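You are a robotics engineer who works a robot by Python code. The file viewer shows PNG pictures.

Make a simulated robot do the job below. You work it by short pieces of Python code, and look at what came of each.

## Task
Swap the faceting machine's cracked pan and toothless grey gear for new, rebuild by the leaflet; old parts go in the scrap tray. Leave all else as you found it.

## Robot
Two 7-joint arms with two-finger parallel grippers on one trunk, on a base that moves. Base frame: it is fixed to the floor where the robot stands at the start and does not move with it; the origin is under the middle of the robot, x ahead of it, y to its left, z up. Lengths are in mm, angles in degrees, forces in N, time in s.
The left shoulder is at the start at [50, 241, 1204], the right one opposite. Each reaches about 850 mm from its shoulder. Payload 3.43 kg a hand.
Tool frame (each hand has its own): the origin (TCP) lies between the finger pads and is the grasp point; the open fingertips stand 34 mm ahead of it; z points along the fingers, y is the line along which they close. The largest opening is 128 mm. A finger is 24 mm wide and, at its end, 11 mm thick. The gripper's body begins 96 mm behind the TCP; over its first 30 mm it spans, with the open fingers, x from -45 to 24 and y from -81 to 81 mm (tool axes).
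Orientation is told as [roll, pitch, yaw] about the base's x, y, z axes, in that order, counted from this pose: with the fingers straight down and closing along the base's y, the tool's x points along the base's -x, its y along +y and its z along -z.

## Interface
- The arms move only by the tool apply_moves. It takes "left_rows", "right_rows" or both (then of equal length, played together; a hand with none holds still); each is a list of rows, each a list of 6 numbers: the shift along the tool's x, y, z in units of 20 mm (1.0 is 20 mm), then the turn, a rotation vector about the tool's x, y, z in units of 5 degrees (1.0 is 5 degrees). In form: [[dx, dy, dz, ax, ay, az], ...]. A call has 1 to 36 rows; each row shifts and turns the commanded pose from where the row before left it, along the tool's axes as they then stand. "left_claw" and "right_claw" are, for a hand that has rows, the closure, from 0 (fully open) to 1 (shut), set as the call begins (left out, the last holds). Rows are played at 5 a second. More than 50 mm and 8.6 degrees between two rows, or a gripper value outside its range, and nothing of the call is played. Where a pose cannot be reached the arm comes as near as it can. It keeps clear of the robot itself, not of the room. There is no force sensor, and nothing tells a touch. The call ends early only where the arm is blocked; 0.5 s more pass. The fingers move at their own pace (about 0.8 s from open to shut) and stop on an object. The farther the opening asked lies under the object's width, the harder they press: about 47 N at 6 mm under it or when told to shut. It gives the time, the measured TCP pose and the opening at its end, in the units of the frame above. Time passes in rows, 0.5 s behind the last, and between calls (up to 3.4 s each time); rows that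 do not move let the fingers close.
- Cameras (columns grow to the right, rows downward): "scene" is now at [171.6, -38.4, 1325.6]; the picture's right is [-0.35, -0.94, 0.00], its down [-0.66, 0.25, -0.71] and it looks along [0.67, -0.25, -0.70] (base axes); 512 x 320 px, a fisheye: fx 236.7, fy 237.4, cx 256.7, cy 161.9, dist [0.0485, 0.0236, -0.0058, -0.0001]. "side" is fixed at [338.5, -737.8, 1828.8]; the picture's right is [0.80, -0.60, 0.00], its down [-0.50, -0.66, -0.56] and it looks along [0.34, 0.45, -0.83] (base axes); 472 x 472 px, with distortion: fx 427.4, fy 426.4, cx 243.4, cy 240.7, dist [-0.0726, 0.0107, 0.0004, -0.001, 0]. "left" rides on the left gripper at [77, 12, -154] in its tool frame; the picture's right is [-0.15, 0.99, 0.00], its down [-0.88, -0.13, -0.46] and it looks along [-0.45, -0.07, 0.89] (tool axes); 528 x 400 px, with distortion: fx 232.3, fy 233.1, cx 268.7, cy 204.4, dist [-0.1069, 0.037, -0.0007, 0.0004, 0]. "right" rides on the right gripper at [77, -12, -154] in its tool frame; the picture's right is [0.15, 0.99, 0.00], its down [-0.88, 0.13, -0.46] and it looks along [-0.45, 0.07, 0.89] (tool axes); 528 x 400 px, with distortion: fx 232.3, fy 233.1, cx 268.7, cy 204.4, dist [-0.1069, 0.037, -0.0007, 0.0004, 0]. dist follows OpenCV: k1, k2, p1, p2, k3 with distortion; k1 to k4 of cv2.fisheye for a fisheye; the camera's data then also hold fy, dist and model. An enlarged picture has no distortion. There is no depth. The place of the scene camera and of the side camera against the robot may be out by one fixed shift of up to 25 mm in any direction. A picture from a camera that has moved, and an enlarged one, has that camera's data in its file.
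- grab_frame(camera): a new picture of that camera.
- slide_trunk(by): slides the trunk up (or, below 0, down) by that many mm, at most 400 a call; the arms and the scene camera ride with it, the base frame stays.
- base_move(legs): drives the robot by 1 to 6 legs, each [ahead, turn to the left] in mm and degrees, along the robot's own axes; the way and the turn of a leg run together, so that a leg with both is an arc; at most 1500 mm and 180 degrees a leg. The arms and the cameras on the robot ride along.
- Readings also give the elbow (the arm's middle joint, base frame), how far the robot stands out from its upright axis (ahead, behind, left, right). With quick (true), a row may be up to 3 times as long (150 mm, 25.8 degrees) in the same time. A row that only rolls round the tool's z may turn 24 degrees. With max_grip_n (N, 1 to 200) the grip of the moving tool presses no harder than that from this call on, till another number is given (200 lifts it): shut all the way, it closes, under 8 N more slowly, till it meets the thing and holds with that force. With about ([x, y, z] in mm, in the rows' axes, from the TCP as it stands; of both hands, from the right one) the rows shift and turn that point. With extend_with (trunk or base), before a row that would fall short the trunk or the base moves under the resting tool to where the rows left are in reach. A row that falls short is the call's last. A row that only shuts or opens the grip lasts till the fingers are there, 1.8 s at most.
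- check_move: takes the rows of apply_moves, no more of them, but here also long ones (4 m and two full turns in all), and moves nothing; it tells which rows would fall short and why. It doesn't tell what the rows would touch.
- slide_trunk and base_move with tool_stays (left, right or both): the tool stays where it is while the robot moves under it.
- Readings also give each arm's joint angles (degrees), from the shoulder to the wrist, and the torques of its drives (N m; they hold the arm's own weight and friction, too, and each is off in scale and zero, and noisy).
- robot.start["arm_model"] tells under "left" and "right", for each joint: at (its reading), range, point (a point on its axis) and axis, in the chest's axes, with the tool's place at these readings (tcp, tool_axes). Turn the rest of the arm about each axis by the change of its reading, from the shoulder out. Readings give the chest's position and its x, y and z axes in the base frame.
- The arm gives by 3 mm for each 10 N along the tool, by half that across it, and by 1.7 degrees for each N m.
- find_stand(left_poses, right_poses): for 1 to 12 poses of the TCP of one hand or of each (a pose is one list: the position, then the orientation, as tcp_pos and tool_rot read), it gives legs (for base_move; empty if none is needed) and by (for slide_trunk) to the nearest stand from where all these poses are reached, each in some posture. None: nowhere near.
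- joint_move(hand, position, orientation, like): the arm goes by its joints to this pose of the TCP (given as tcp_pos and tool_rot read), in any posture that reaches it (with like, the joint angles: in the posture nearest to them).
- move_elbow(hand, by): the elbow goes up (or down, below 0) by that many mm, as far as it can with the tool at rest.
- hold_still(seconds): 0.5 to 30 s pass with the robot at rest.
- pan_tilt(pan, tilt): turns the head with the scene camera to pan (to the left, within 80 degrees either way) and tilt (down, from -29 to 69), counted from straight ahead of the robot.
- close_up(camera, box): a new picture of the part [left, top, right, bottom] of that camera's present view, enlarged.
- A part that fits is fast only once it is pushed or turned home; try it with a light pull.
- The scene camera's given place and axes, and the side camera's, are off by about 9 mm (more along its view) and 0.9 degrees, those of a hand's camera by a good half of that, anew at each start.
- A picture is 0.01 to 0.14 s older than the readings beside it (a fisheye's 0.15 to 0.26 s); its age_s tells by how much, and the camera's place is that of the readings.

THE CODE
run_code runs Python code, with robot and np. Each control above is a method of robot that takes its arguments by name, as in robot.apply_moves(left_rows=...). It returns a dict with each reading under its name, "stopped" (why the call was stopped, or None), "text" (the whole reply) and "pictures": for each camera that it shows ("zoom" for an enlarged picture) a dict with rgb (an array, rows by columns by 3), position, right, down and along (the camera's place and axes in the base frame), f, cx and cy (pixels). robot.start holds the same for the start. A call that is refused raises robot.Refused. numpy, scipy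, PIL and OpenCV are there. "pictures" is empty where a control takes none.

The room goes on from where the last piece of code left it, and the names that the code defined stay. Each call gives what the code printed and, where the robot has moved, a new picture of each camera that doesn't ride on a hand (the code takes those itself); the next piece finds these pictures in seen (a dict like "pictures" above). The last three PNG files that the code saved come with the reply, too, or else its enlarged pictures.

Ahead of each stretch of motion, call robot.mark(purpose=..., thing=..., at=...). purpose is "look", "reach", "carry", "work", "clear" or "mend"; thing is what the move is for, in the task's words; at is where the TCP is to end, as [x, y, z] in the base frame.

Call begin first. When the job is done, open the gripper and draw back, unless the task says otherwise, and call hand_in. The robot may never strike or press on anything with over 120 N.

Request:
begin()

```text
The code runs in /workdir/runs/start0.
time_s: 0.0
left_tcp_pos: [366.8, 67.8, 1293.3]
left_tool_rot: [-0.1, 0.0, -0.1]
left_width: 128.0
left_joint angles: [128.2, 18.5, -78.8, 81.8, -54.1, 115.2, -104.7]
left_joint torques: [10.66, 0.94, 4.4, -2.11, 0.0, 0.1, -0.02]
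left_elbow: [282.1, 321.2, 1394.0]
right_tcp_pos: [372.9, -235.0, 1199.2]
right_tool_rot: [0.0, -0.1, -0.2]
right_width: 128.0
right_joint angles: [-28.6, 134.0, 56.5, 106.5, 131.4, -94.5, 49.8]
right_joint torques: [7.99, 3.56, 4.2, -3.11, 0.0, 0.02, 0.06]
right_elbow: [163.6, -455.2, 1399.0]
trunk travel left (down, up): [-375.0, 26.0]
robot x, y, heading: [1.4, 5.0, -0.1]
stands out: [421.0, 280.0, 387.0, 525.0]
chest position: [0.7, -0.4, 1204.9]
chest axes: [[1.0, 0.0, 0.0], [0.0, 1.0, 0.0], [0.0, 0.0, 1.0]]
head pan, tilt: [-20.7, 44.5]
at 0 s; pictures: scene, side
```

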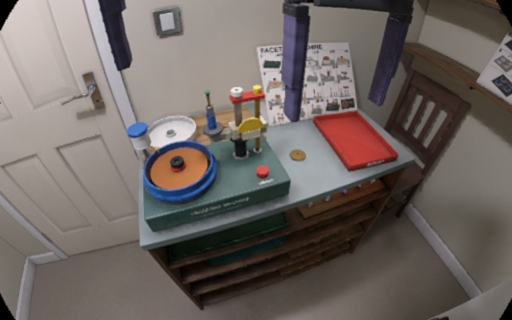

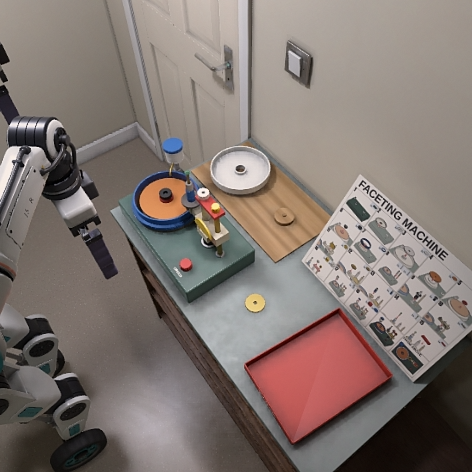

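```python
from PIL import Image
import cv2
def save(p,name,scale=1):
    im=Image.fromarray(np.asarray(p['rgb']).astype(np.uint8))
    if scale!=1: im=im.resize((int(im.width*scale),int(im.height*scale)),Image.LANCZOS)
    im.save(name)
print(robot.start.keys())
print(robot.start['arm_model'])
r=robot.close_up(camera='side',box=[300,170,472,390]); z=r['pictures']['zoom']; print({k:v for k,v in z.items() if k!='rgb'}, z['rgb'].shape); save(z,'a.png')
r=robot.close_up(camera='side',box=[110,130,280,310]); z=r['pictures']['zoom']; save(z,'b.png')
r=robot.close_up(camera='scene',box=[115,75,300,240]); z=r['pictures']['zoom']; save(z,'c.png')
print(r['text'])
```

```text
dict_keys(['stopped', 'text', 'time_s', 'left_tcp_pos', 'left_tool_rot', 'left_width', 'left_joint angles', 'left_joint torques', 'left_elbow', 'right_tcp_pos', 'right_tool_rot', 'right_width', 'right_joint angles', 'right_joint torques', 'right_elbow', 'trunk travel left (down, up)', 'robot x, y, heading', 'stands out', 'chest position', 'chest axes', 'head pan, tilt', 'pictures', 'arm_model'])
{'left': {'at': [128.25, 18.54, -78.78, 81.82, -54.06, 115.16, -104.7], 'range': [[-66.0, 170.0], [-23.0, 147.0], [-147.0, 147.0], [2.0, 144.0], [-164.0, 164.0], [-115.0, 115.0], [-172.0, 172.0]], 'point': [[50.0, 176.7, 0.0], [50.0, 241.1, 0.0], [119.2, 270.7, 54.6], [283.3, 321.1, 188.9], [319.7, 246.1, 240.4], [366.5, 67.5, 327.3], [366.5, 67.5, 272.3]], 'axis': [[0.0, -1.0, 0.0], [-0.6191, 0.0, 0.7853], [-0.7445, -0.318, -0.5869], [0.6558, -0.1844, -0.732], [-0.2293, 0.8752, -0.4259], [0.9673, 0.2538, 0.0008], [-0.001, 0.0006, 1.0]], 'slides': [False, False, False, False, False, False, False], 'tcp': [366.7, 67.4, 91.3], 'tool_axes': [[-1.0, -0.0001, -0.001], [-0.0001, 1.0, -0.0006], [0.001, -0.0006, -1.0]]}, 'right':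 {'at': [-28.57, 134.01, 56.53, 106.49, 131.41, -94.48, 49.77], 'range': [[-66.0, 170.0], [-23.0, 147.0], [-147.0, 147.0], [2.0, 144.0], [-164.0, 164.0], [-115.0, 115.0], [-172.0, 172.0]], 'point': [[50.0, -176.8, 0.0], [50.0, -241.2, 0.0], [80.9, -308.0, 56.7], [168.4, -452.5, 194.4], [241.1, -390.1, 215.2], [372.7, -235.1, 231.3], [372.8, -235.0, 176.3]], 'axis': [[0.0, -1.0, 0.0], [-0.8782, 0.0, 0.4782], [0.3323, -0.7193, 0.6101], [-0.5429, 0.3832, 0.7473], [0.6452, 0.7599, 0.0791], [0.7622, -0.6473, 0.0004], [0.0009, 0.0004, -1.0]], 'slides': [False, False, False, False, False, False, False], 'tcp': [373.0, -235.0, -4.7], 'tool_axes': [[-1.0, 0.0018, -0.0009], [0.0018, 1.0, 0.0004], [0.0009, 0.0004, -1.0]]}}
{'position': array([ 338.5, -737.8, 1828.8]), 'right': array([ 0.798 , -0.6027,  0.    ]), 'down': array([-0.4995, -0.6614, -0.5594]), 'along': array([ 0.3372,  0.4464, -0.8289]), 'f': 889.1, 'cx': -60.5, 'cy': 151.0, 'age_s': 0.035} (472, 472, 3)
2.44 times; it has an f, cx and cy of its own
at 0 s; pictures: a.png, b.png, c.png
```

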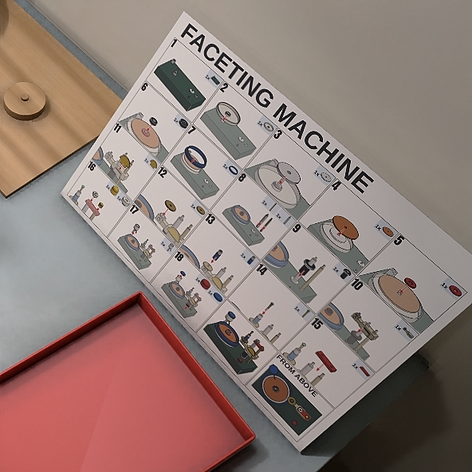

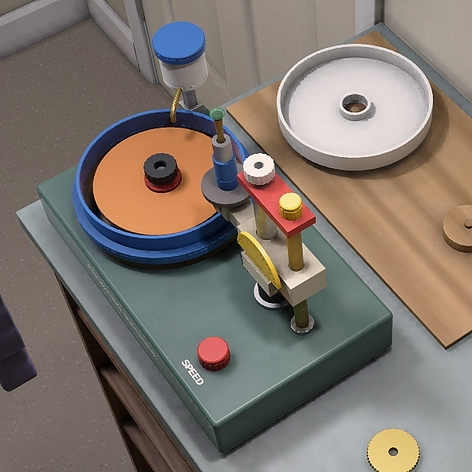

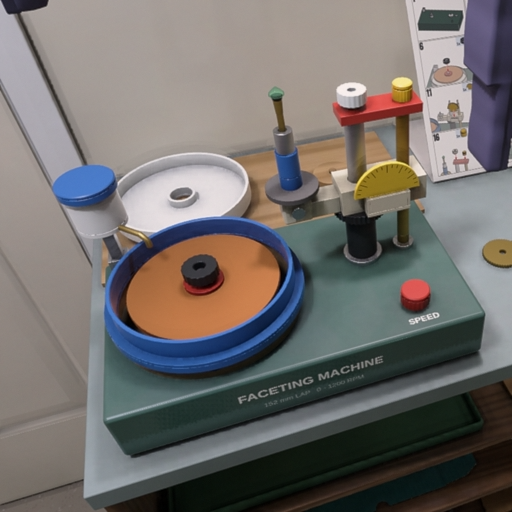

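```python
def zoom(cam,box,name,scale=2):
    r=robot.close_up(camera=cam,box=box); z=r['pictures']['zoom']; save(z,name,scale); return z
z=zoom('scene',[250,35,365,130],'a.png')
z=zoom('side',[320,180,410,270],'b.png')
z=zoom('side',[385,215,472,305],'c.png')
```

```text
at 0 s; pictures: a.png, b.png, c.png
```

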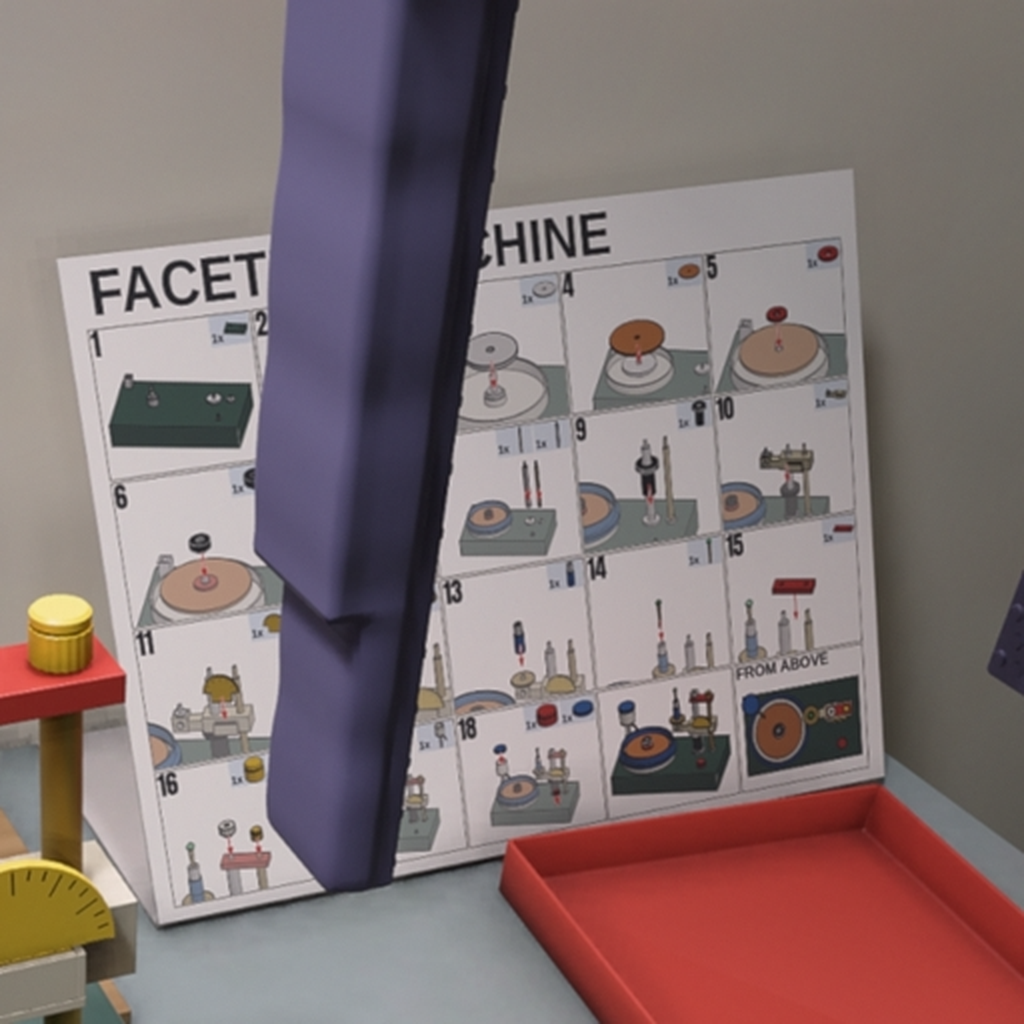

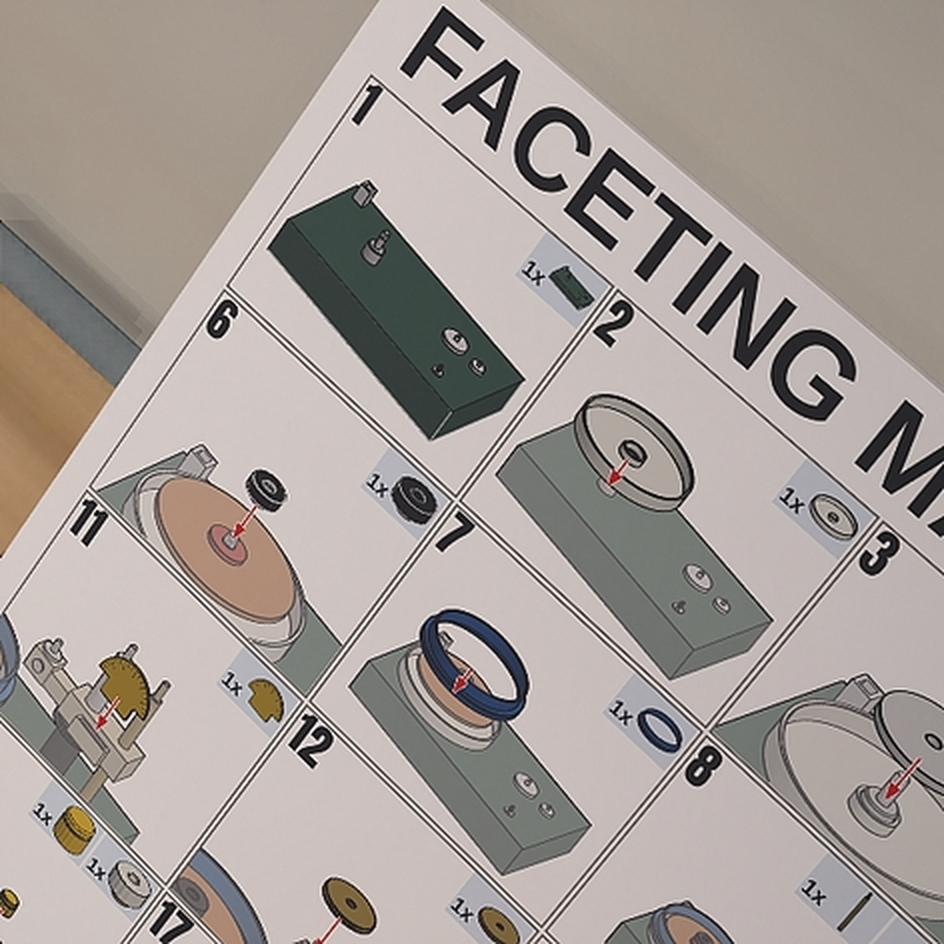

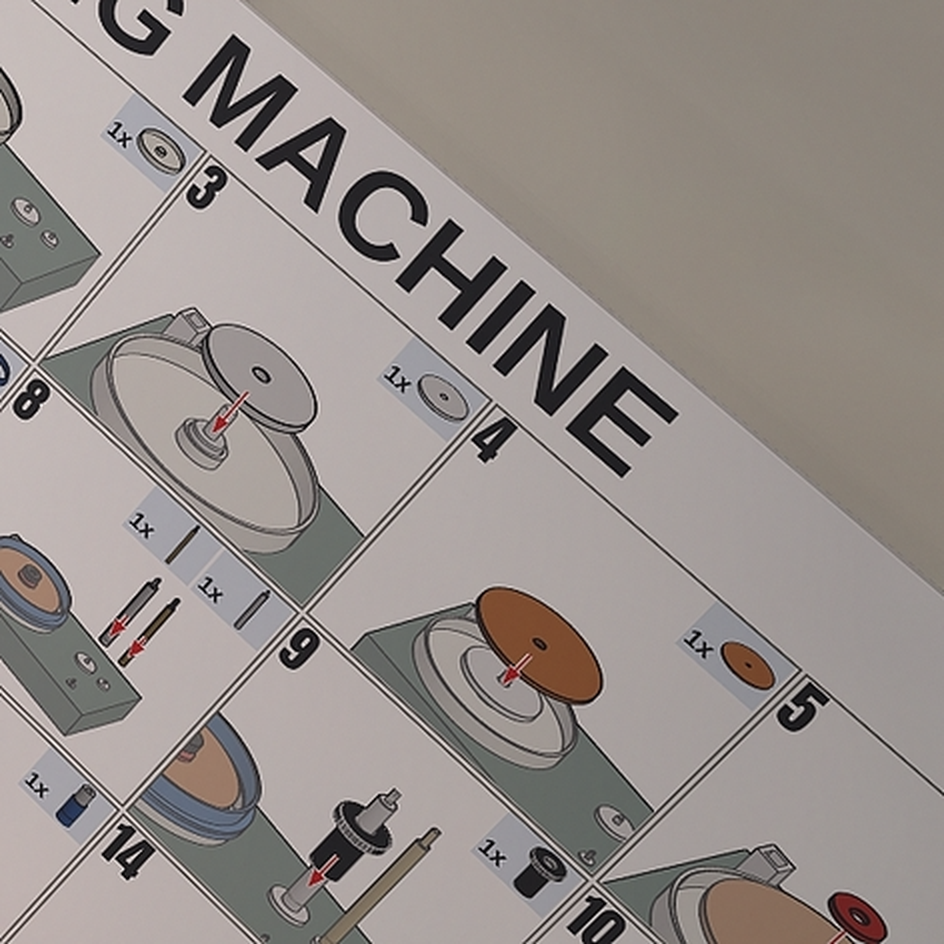

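```python
def ray(p,u,v):
    # for pinhole (zoom) pictures
    d=p['along']+p['right']*(u-p['cx'])/p['f']+p['down']*(v-p['cy'])/p['f']
    return d/np.linalg.norm(d)
def projz(p,P):
    P=np.asarray(P,float)-p['position']
    return np.stack([p['cx']+p['f']*(P@p['right'])/(P@p['along']), p['cy']+p['f']*(P@p['down'])/(P@p['along'])],-1)
z0=robot.close_up(camera='side',box=[300,170,472,390])['pictures']['zoom']
print({k:v for k,v in z0.items() if k!='rgb'})
# corners in z0
c=np.array([[183,11],[480,256],[300,452],[61,194]],float)
W,H=2000,1600
dst=np.array([[0,0],[W,0],[W,H],[0,H]],float)
Hm=cv2.getPerspectiveTransform(dst.astype(np.float32),c.astype(np.float32))
gx,gy=np.meshgrid(np.arange(W),np.arange(H))
pts=np.stack([gx,gy,np.ones_like(gx)],-1)@Hm.T
uv=pts[...,:2]/pts[...,2:]
D=z0['along']+z0['right']*((uv[...,0:1]-z0['cx'])/z0['f'])+z0['down']*((uv[...,1:2]-z0['cy'])/z0['f'])
out=np.zeros((H,W,3),np.uint8); best=np.full((H,W),1e9)
for x0 in [300,350,394]:
  for y0 in [170,220,270,310]:
    z=robot.close_up(camera='side',box=[x0,y0,x0+78,y0+78])['pictures']['zoom']
    q=projz(z,D+z['position']).astype(np.float32)
    im=cv2.remap(z['rgb'],q[...,0],q[...,1],cv2.INTER_CUBIC)
    d=np.max(np.abs(q-236),-1)
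    m=(d<best)&(d<236); out[m]=im[m]; best[m]=d[m]
Image.fromarray(out[:1000,:1200]).save('a.png')
Image.fromarray(out[750:,:1200]).save('b.png')
Image.fromarray(out[150:,1100:]).save('c.png')
leaf=out
```

```text
{'position': array([ 338.5, -737.8, 1828.8]), 'right': array([ 0.798 , -0.6027,  0.    ]), 'down': array([-0.4995, -0.6614, -0.5594]), 'along': array([ 0.3372,  0.4464, -0.8289]), 'f': 889.1, 'cx': -60.5, 'cy': 151.0, 'age_s': 0.035}
at 0 s; pictures: a.png, b.png, c.png
```

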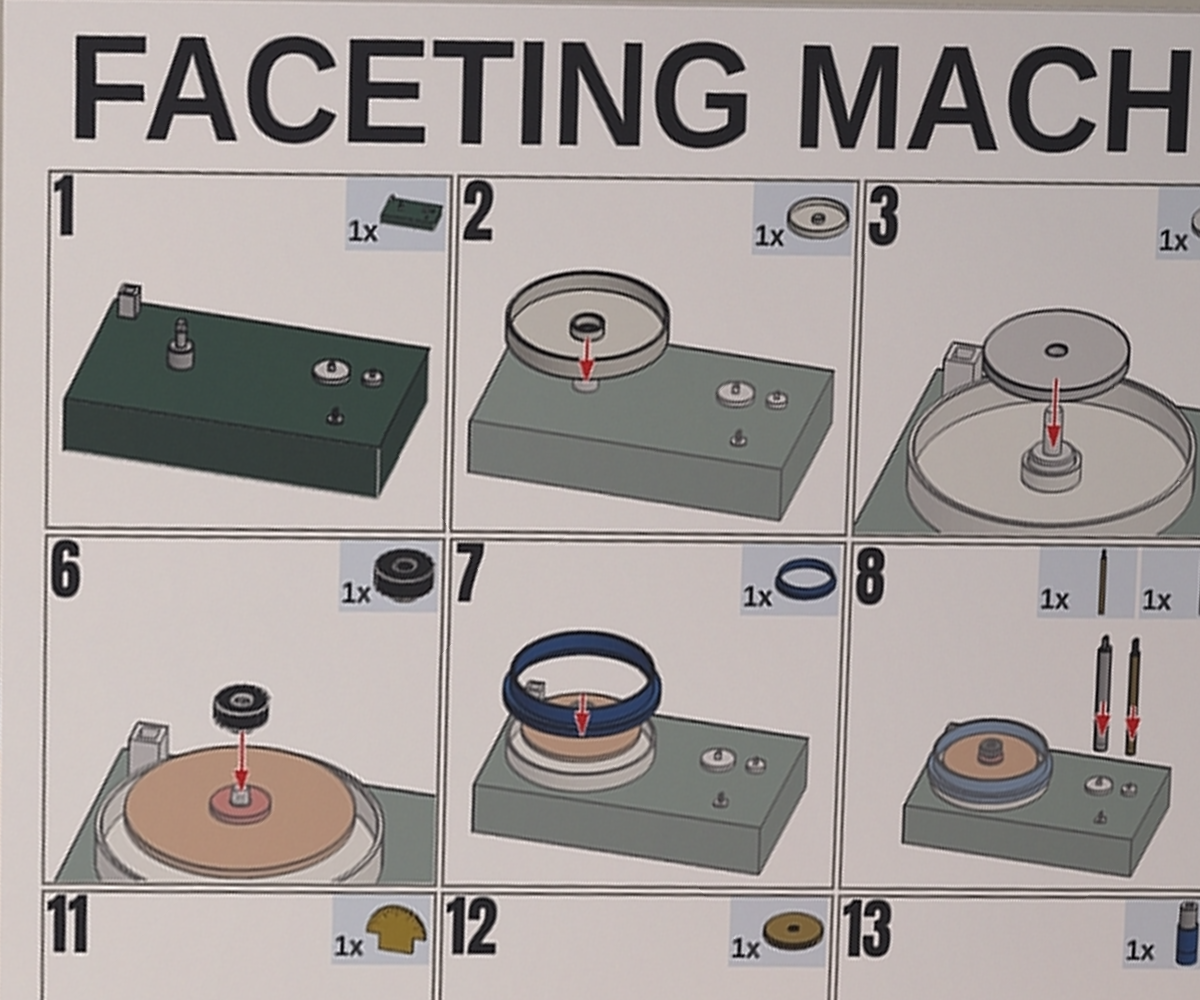

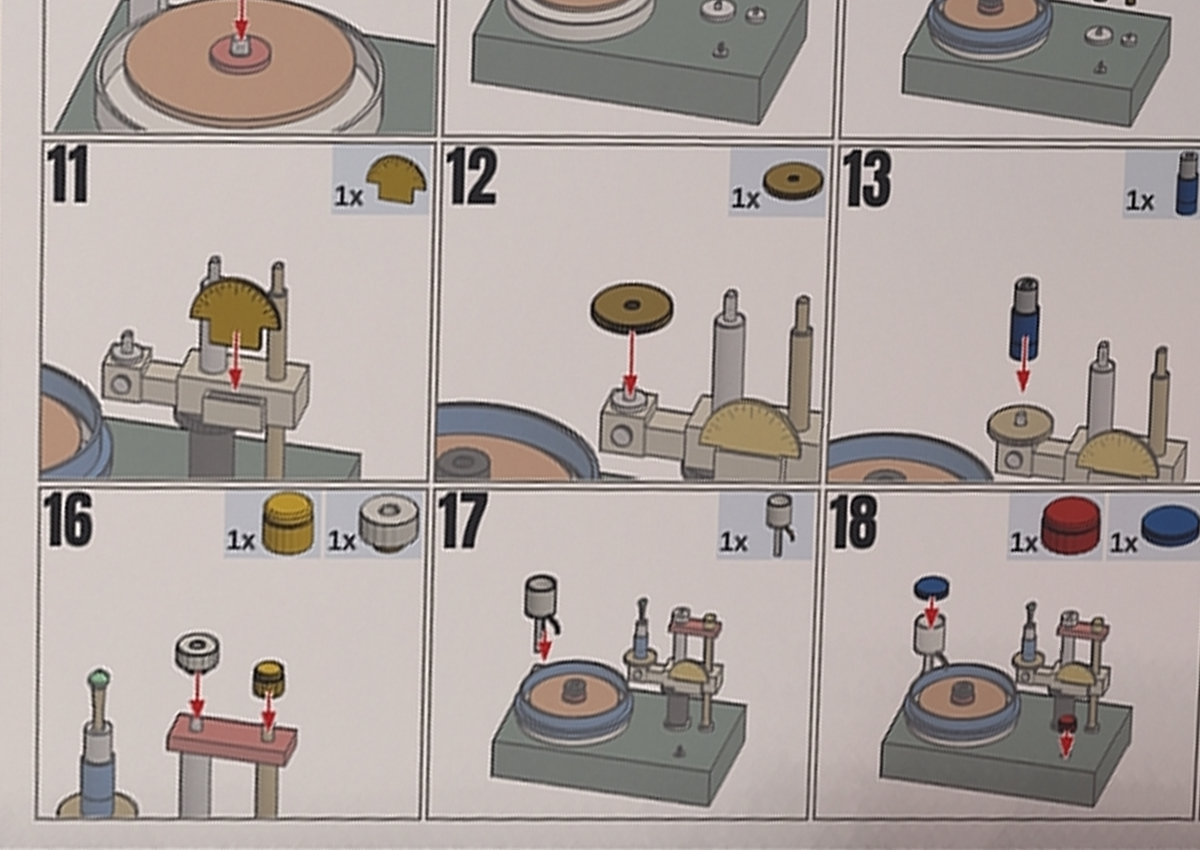

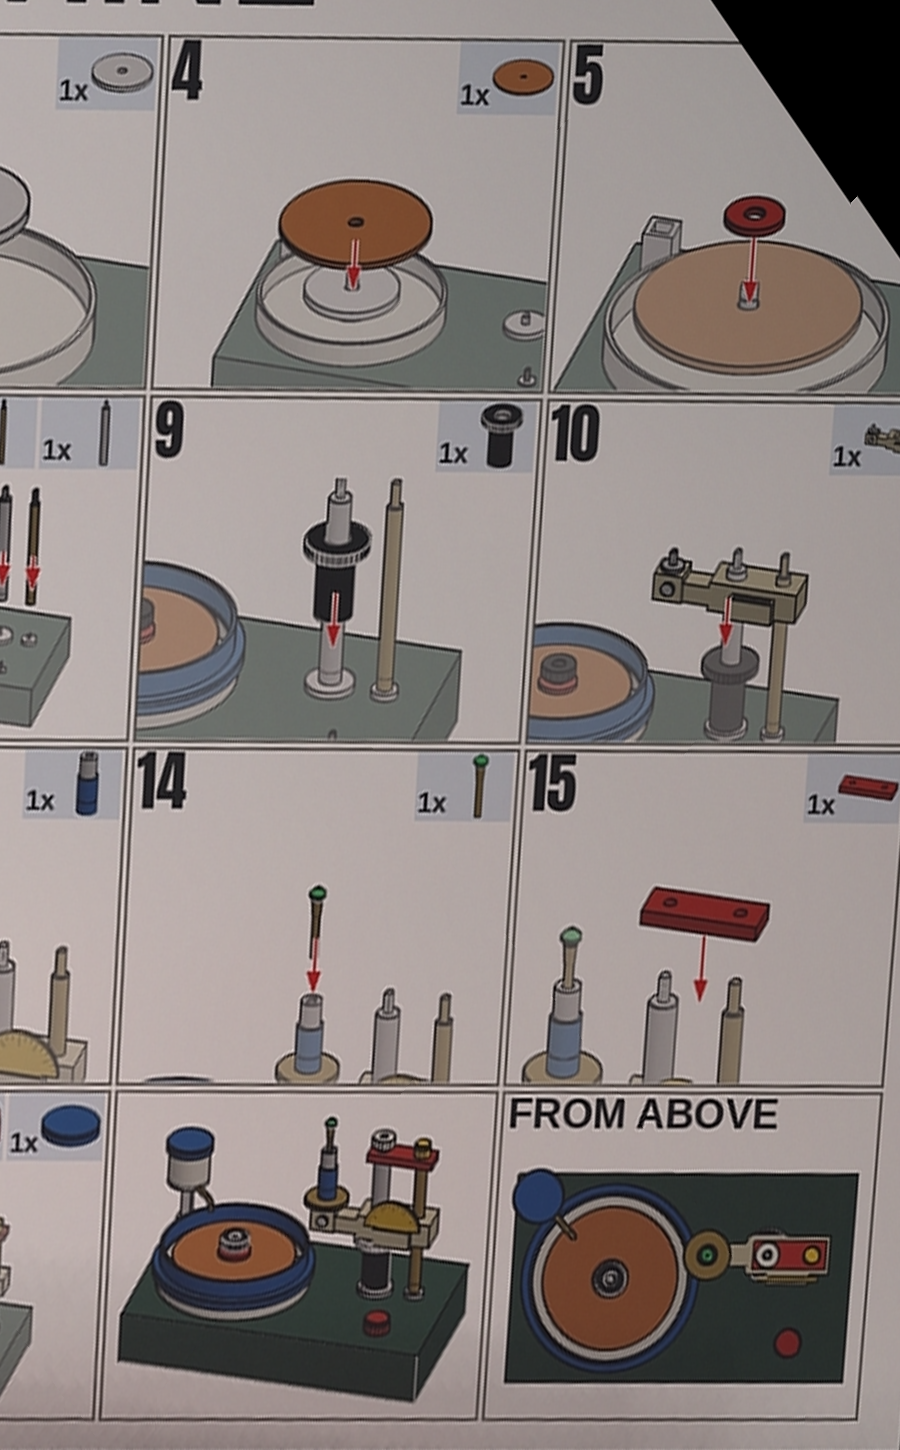

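```python
def grab(cam,name=None,scale=2):
    r=robot.grab_frame(camera=cam); p=r['pictures'][cam]
    if name: save(p,name,scale)
    return p
pl=grab('left','a.png'); pr=grab('right','b.png')
print({k:v for k,v in pl.items() if k!='rgb'})
print({k:v for k,v in pr.items() if k!='rgb'})
ps=grab('scene','c.png')
print({k:v for k,v in ps.items() if k!='rgb'})
```

```text
{'position': array([ 289.2,   78.5, 1448.2]), 'right': array([ 1.467e-01,  9.891e-01, -5.000e-04]), 'down': array([ 0.8797, -0.1303,  0.4573]), 'along': array([ 0.4523, -0.0675, -0.8893]), 'f': 232.3, 'cx': 268.7, 'cy': 204.4, 'fy': 233.1, 'dist': array([-0.1069,  0.037 , -0.0007,  0.0004,  0.    ]), 'model': 'radial', 'age_s': 0.047}
{'position': array([ 295.5, -246. , 1353.3]), 'right': array([-1.432e-01,  9.897e-01,  9.000e-04]), 'down': array([0.8812, 0.1271, 0.4553]), 'along': array([ 0.4505,  0.066 , -0.8904]), 'f': 232.3, 'cx': 268.7, 'cy': 204.4, 'fy': 233.1, 'dist': array([-0.1069,  0.037 , -0.0007,  0.0004,  0.    ]), 'model': 'radial', 'age_s': 0.045}
{'position': array([ 171.6,  -38.4, 1325.6]), 'right': array([-0.3538, -0.9353,  0.    ]), 'down': array([-0.6558,  0.2481, -0.713 ]), 'along': array([ 0.6669, -0.2523, -0.7012]), 'f': 236.7, 'cx': 256.7, 'cy': 161.9, 'fy': 237.4, 'dist': array([ 0.0485,  0.0236, -0.0058, -0.0001]), 'model': 'fisheye', 'age_s': 0.169}
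at 0 s; pictures: a.png, b.png, c.png
```

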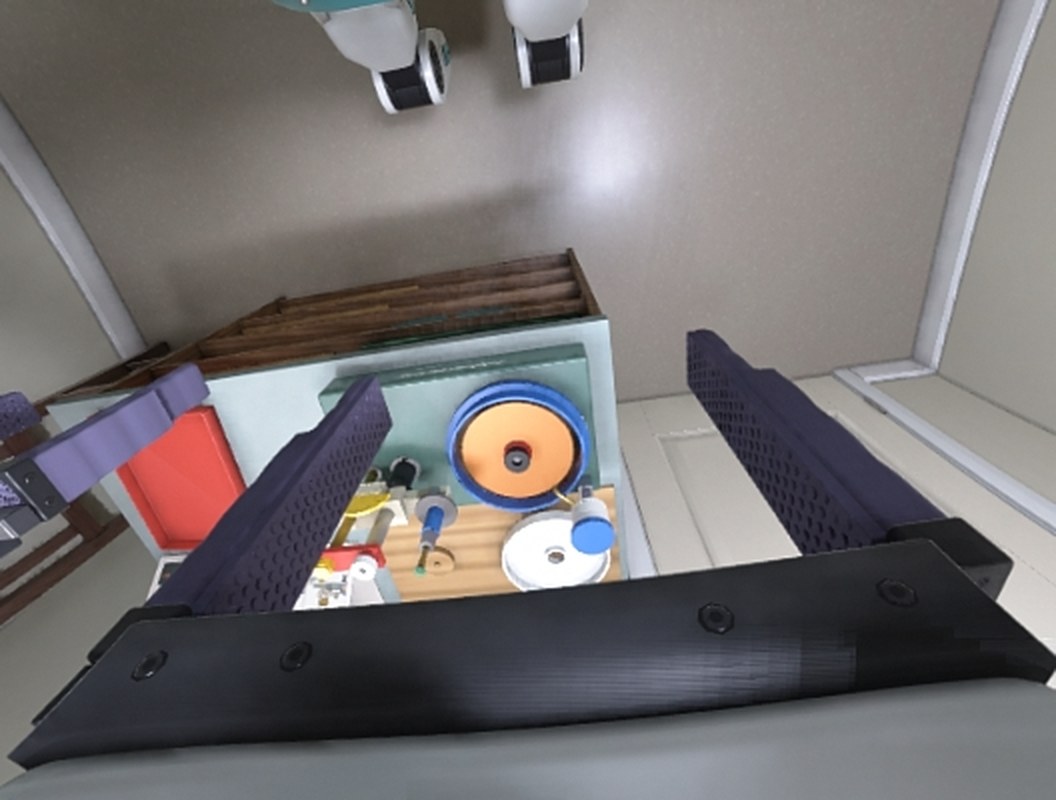

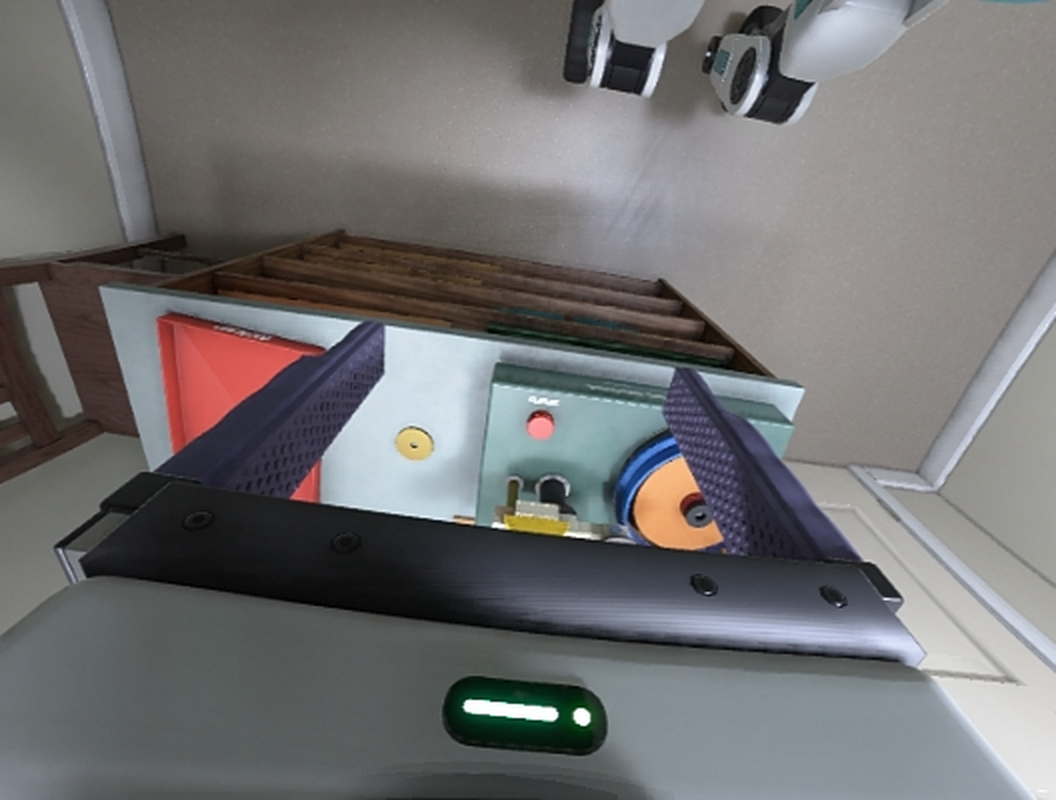

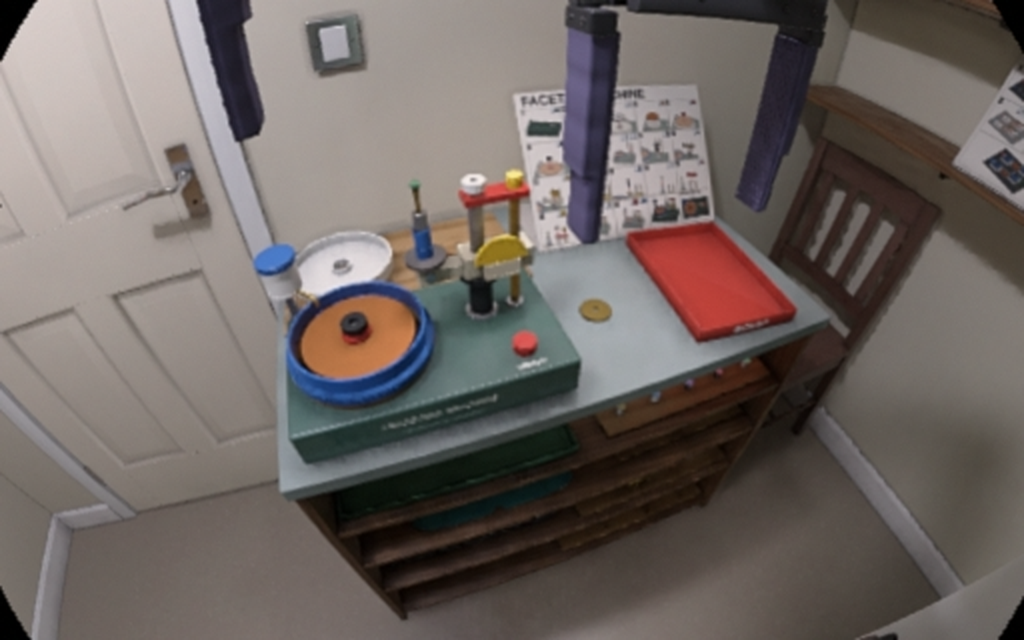

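```python
Z={}
Z['sc1']=zoom('scene',[195,80,275,160],'a.png')
Z['sc2']=zoom('scene',[120,112,220,212],'b.png')
Z['sd1']=zoom('side',[160,172,245,257],'c.png')
for k in Z: print(k,{kk:v for kk,v in Z[k].items() if kk!='rgb'})
```

```text
sc1 {'position': array([ 171.6,  -38.4, 1325.6]), 'right': array([-0.3538, -0.9353,  0.    ]), 'down': array([-0.6558,  0.2481, -0.713 ]), 'along': array([ 0.6669, -0.2523, -0.7012]), 'f': 1437.4, 'cx': 396.2, 'cy': 523.7, 'age_s': 0.169}
sc2 {'position': array([ 171.6,  -38.4, 1325.6]), 'right': array([-0.3538, -0.9353,  0.    ]), 'down': array([-0.6558,  0.2481, -0.713 ]), 'along': array([ 0.6669, -0.2523, -0.7012]), 'f': 1045.5, 'cx': 675.1, 'cy': 255.3, 'age_s': 0.169}
sd1 {'position': array([ 338.5, -737.8, 1828.8]), 'right': array([ 0.798 , -0.6027,  0.    ]), 'down': array([-0.4995, -0.6614, -0.5594]), 'along': array([ 0.3372,  0.4464, -0.8289]), 'f': 2359.0, 'cx': 462.3, 'cy': 381.7, 'age_s': 0.035}
at 0 s; pictures: a.png, b.png, c.png
```

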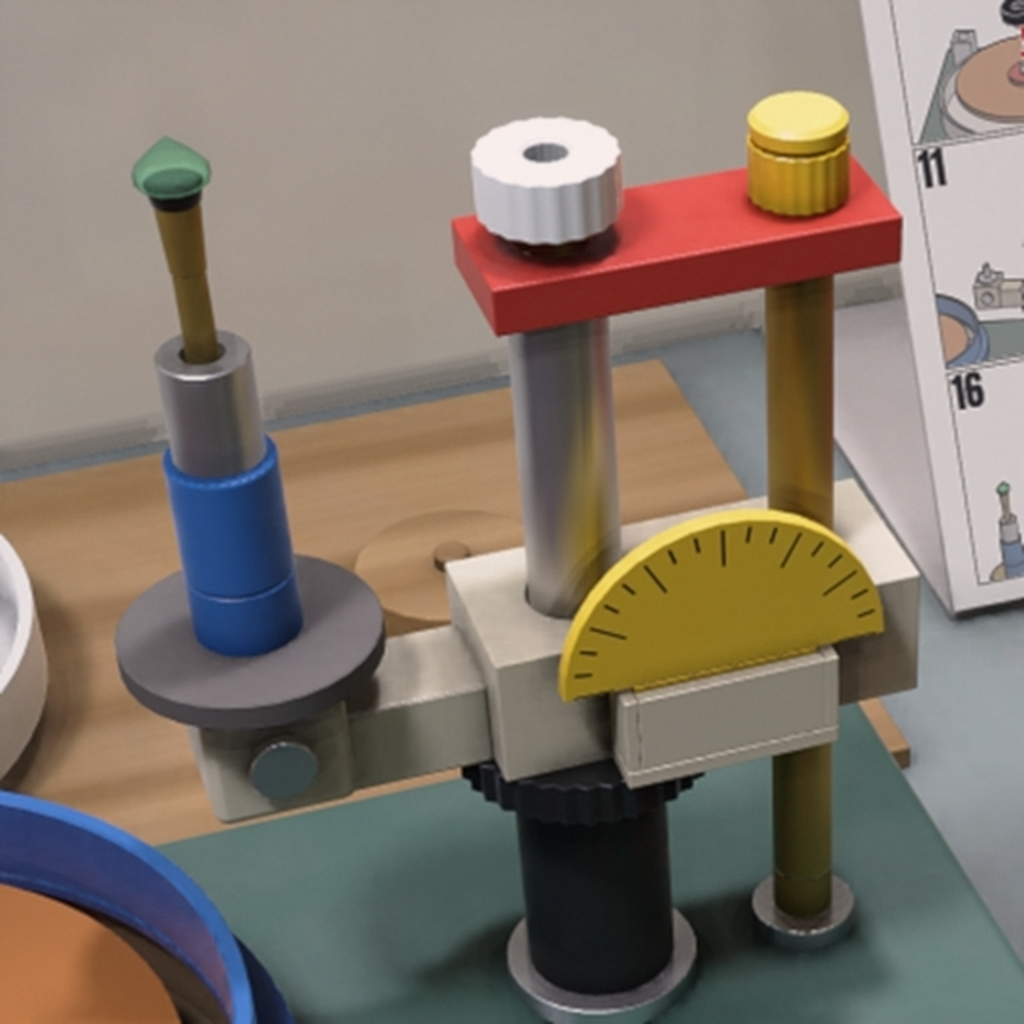

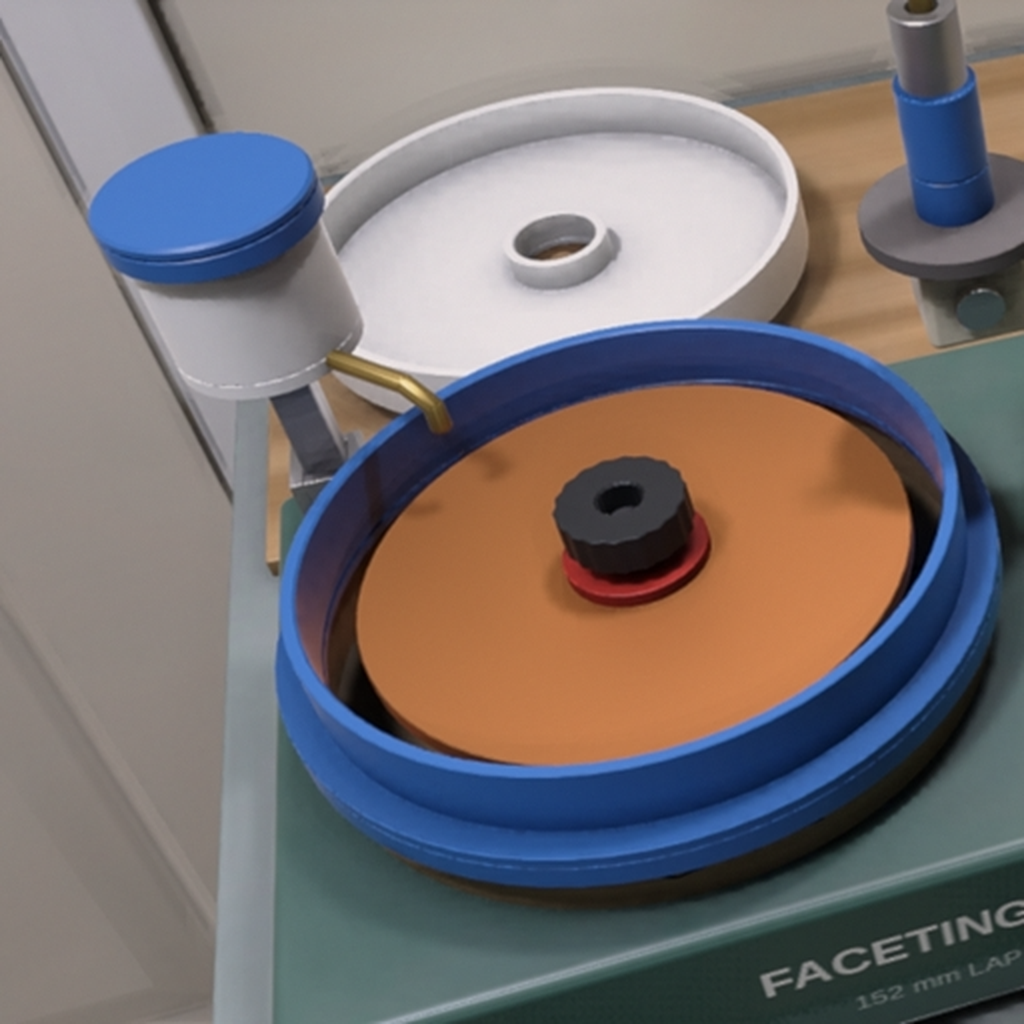

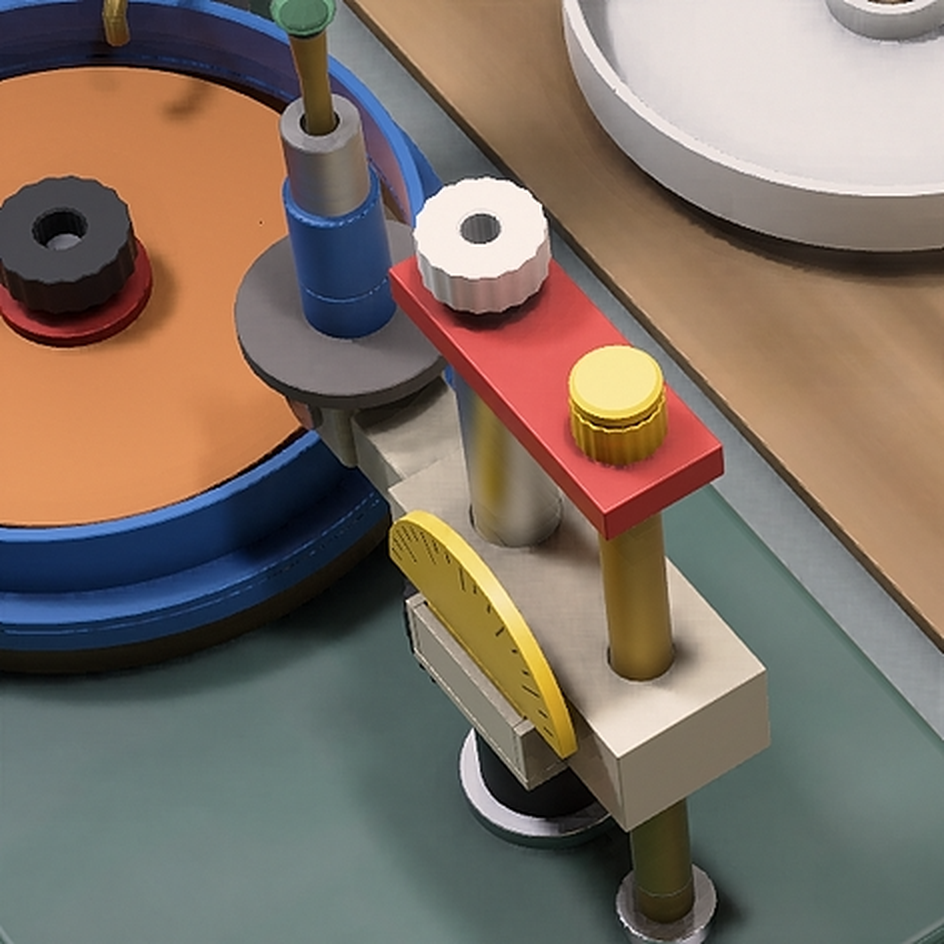

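```python
Z['sd2']=zoom('side',[125,132,225,232],'a.png')
Z['sd3']=zoom('side',[190,135,330,275],'b.png')
Z['l1']=zoom('left',[190,170,320,300],'c.png')
for k in Z: print(k,{kk:v for kk,v in Z[k].items() if kk!='rgb'},Z[k]['rgb'].shape)
```

```text
sc1 {'position': array([ 171.6,  -38.4, 1325.6]), 'right': array([-0.3538, -0.9353,  0.    ]), 'down': array([-0.6558,  0.2481, -0.713 ]), 'along': array([ 0.6669, -0.2523, -0.7012]), 'f': 1437.4, 'cx': 396.2, 'cy': 523.7, 'age_s': 0.169} (512, 512, 3)
sc2 {'position': array([ 171.6,  -38.4, 1325.6]), 'right': array([-0.3538, -0.9353,  0.    ]), 'down': array([-0.6558,  0.2481, -0.713 ]), 'along': array([ 0.6669, -0.2523, -0.7012]), 'f': 1045.5, 'cx': 675.1, 'cy': 255.3, 'age_s': 0.169} (512, 512, 3)
sd1 {'position': array([ 338.5, -737.8, 1828.8]), 'right': array([ 0.798 , -0.6027,  0.    ]), 'down': array([-0.4995, -0.6614, -0.5594]), 'along': array([ 0.3372,  0.4464, -0.8289]), 'f': 2359.0, 'cx': 462.3, 'cy': 381.7, 'age_s': 0.035} (472, 472, 3)
sd2 {'position': array([ 338.5, -737.8, 1828.8]), 'right': array([ 0.798 , -0.6027,  0.    ]), 'down': array([-0.4995, -0.6614, -0.5594]), 'along': array([ 0.3372,  0.4464, -0.8289]), 'f': 1990.7, 'cx': 557.0, 'cy': 512.6, 'age_s': 0.035} (472, 472, 3)
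sd3 {'position': array([ 338.5, -737.8, 1828.8]), 'right': array([ 0.798 , -0.6027,  0.    ]), 'down': array([-0.4995, -0.6614, -0.5594]), 'along': array([ 0.3372,  0.4464, -0.8289]), 'f': 1427.9, 'cx': 179.7, 'cy': 356.6, 'age_s': 0.035} (472, 472, 3)
l1 {'position': array([ 289.2,   78.5, 1448.2]), 'right': array([ 1.467e-01,  9.891e-01, -5.000e-04]), 'down': array([ 0.8797, -0.1303,  0.4573]), 'along': array([ 0.4523, -0.0675, -0.8893]), 'f': 697.5, 'cx': 307.0, 'cy': 104.2, 'age_s': 0.047} (399, 528, 3)
at 0 s; pictures: a.png, b.png, c.png
```

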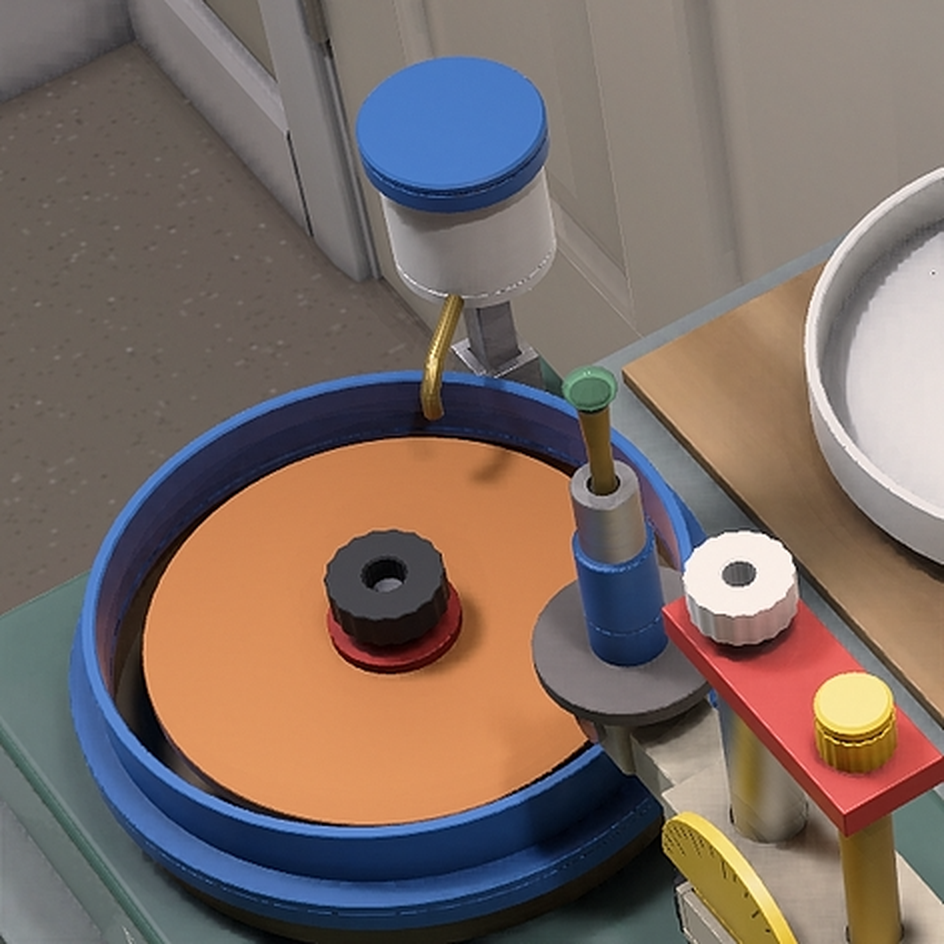

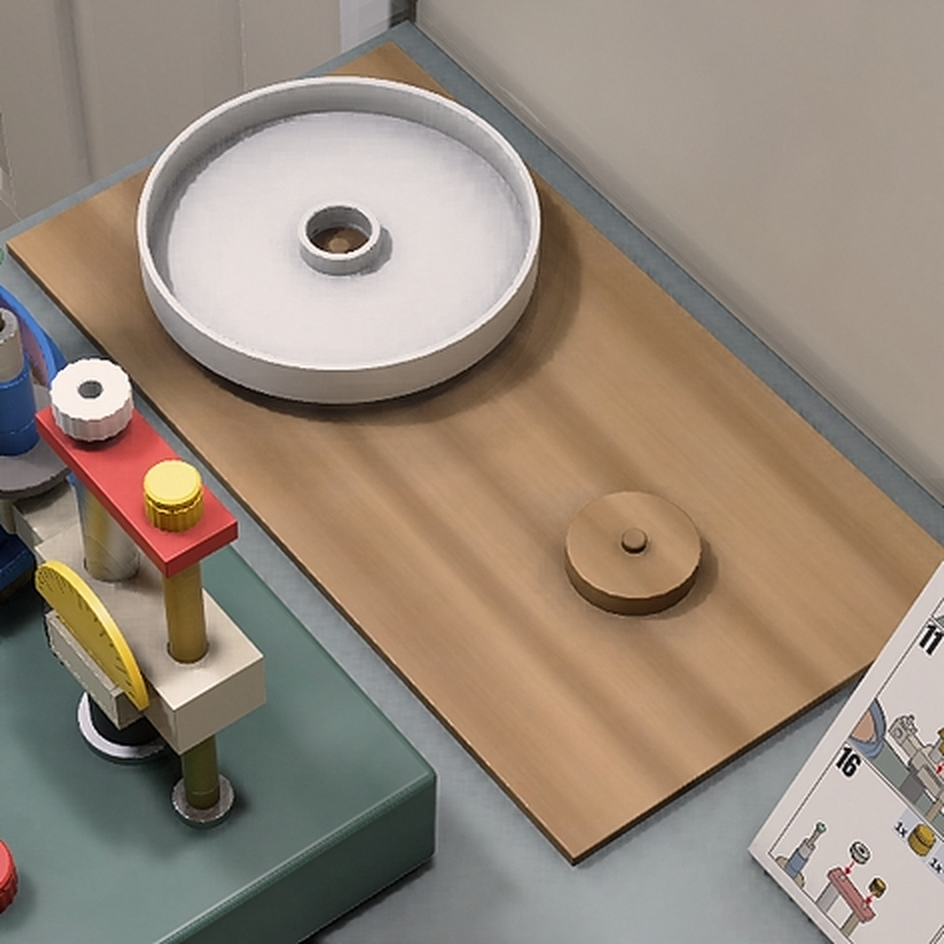

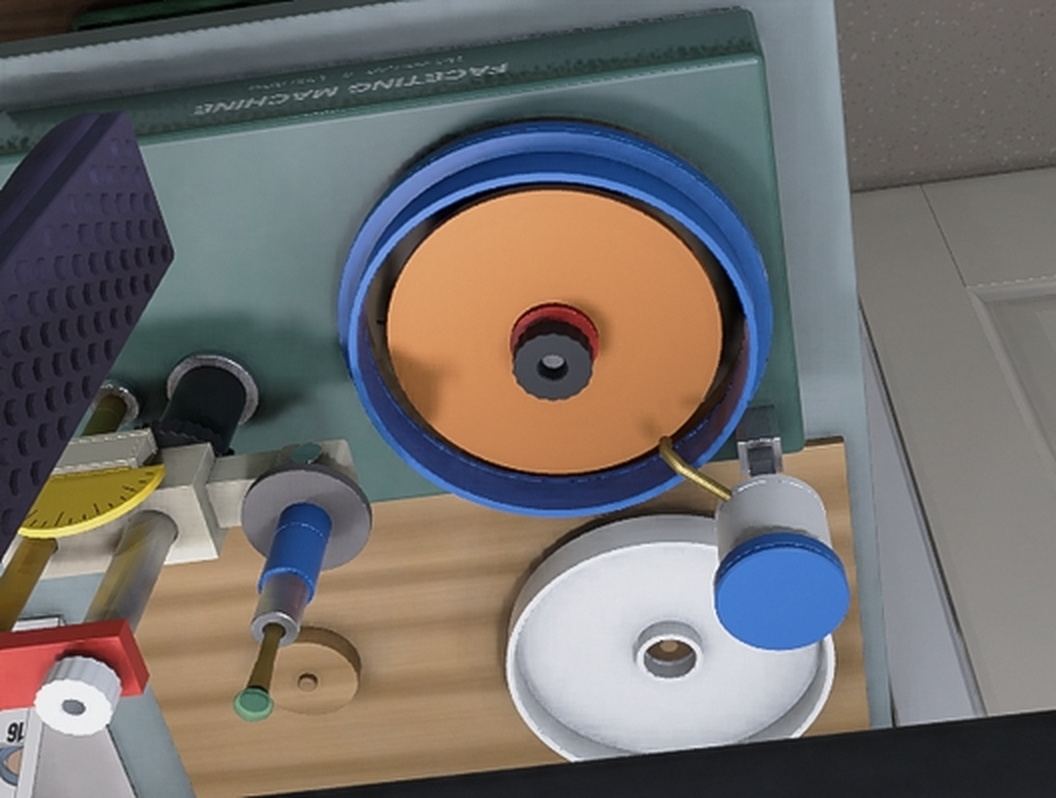

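```python
from scipy.optimize import least_squares
from scipy.spatial.transform import Rotation as Rot
Z['r1']=zoom('right',[180,160,380,280],'a.png')
Z['sc3']=zoom('scene',[270,105,420,185],'b.png')
Z['sd4']=zoom('side',[170,250,400,450],'c.png')
def tri(obs):
    A=np.zeros((3,3));b=np.zeros(3)
    for p,(u,v) in obs:
        d=ray(p,u,v);M=np.eye(3)-np.outer(d,d);A+=M;b+=M@p['position']
    X=np.linalg.solve(A,b)
    return X,[np.round(projz(p,X)-np.array(uv),1) for p,uv in obs]
h=lambda u,v:((u+.5)/2-.5,(v+.5)/2-.5)
OB={
'wknob':{'sc1':(545,152),'sd1':(480,227),'l1':(73,707)},
'yknob':{'sc1':(798,116),'sd1':(616,381)},
'plFL':{'sc1':(494,290),'sd1':(389,268),'l1':(132,636)},
'plFR':{'sc1':(901,217),'sd1':(606,515)},
'quill':{'sc1':(203,354),'sd1':(321,122),'l1':(274,629)},
'peg':{'sc1':(451,549),'sd3':(633,539),'l1':(307,683)},
'nut':{'sc2':(620,497),'sd2':(385,573),'l1':(553,365)},
'lid':{'sc2':(203,193),'sd2':(452,124),'l1':(782,597)},
'hub':{'sc2':(556,238),'sd3':(340,229),'l1':(669,653)},
'spout':{'sc2':(441,428),'sd2':(432,414),'l1':(665,441)},
}
for k,o in OB.items():
    X,res=tri([(Z[c],h(*uv)) for c,uv in o.items()]); print(k,X.round(1),res)
```

```text
wknob [ 649.8 -171.7 1076.5] [array([  2.6, -13.1]), array([-0.5,  6.2]), array([ 5.2, -3.3])]
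yknob [ 651.  -218.8 1071.5] [array([-4.8, -4.9]), array([-0.5,  6.3])]
plFL [ 637.  -154.5 1057. ] [array([-3.3, -9. ]), array([0.9, 4.8]), array([ 1.3, -2.8])]
plFR [ 636.4 -234.5 1054.8] [array([-4.3, -4.3]), array([-0.6,  5.6])]
quill [ 650.9 -103.7 1047.4] [array([  1.4, -10.7]), array([-0.5,  6. ]), array([ 3.9, -2.2])]
peg [ 896.5 -199.1  824.2] [array([-3.4, -9.6]), array([0. , 4.6]), array([ 1.5, -2.6])]
nut [627.1   2.5 929.2] [array([ 0.4, -3.8]), array([-1.5,  4.8]), array([2.3, 0.6])]
lid [715.1  88.2 993.1] [array([-2.4, -4. ]), array([0.7, 3.8]), array([ 0.8, -0.9])]
hub [900.1  21.3 831.8] [array([-3.9, -5.3]), array([0.1, 5.3]), array([ 0.8, -0.6])]
spout [671.6  46.3 931.7] [array([-0.3, -4.7]), array([0. , 3.5]), array([ 1.7, -1.3])]
at 0 s; pictures: a.png, b.png, c.png
```

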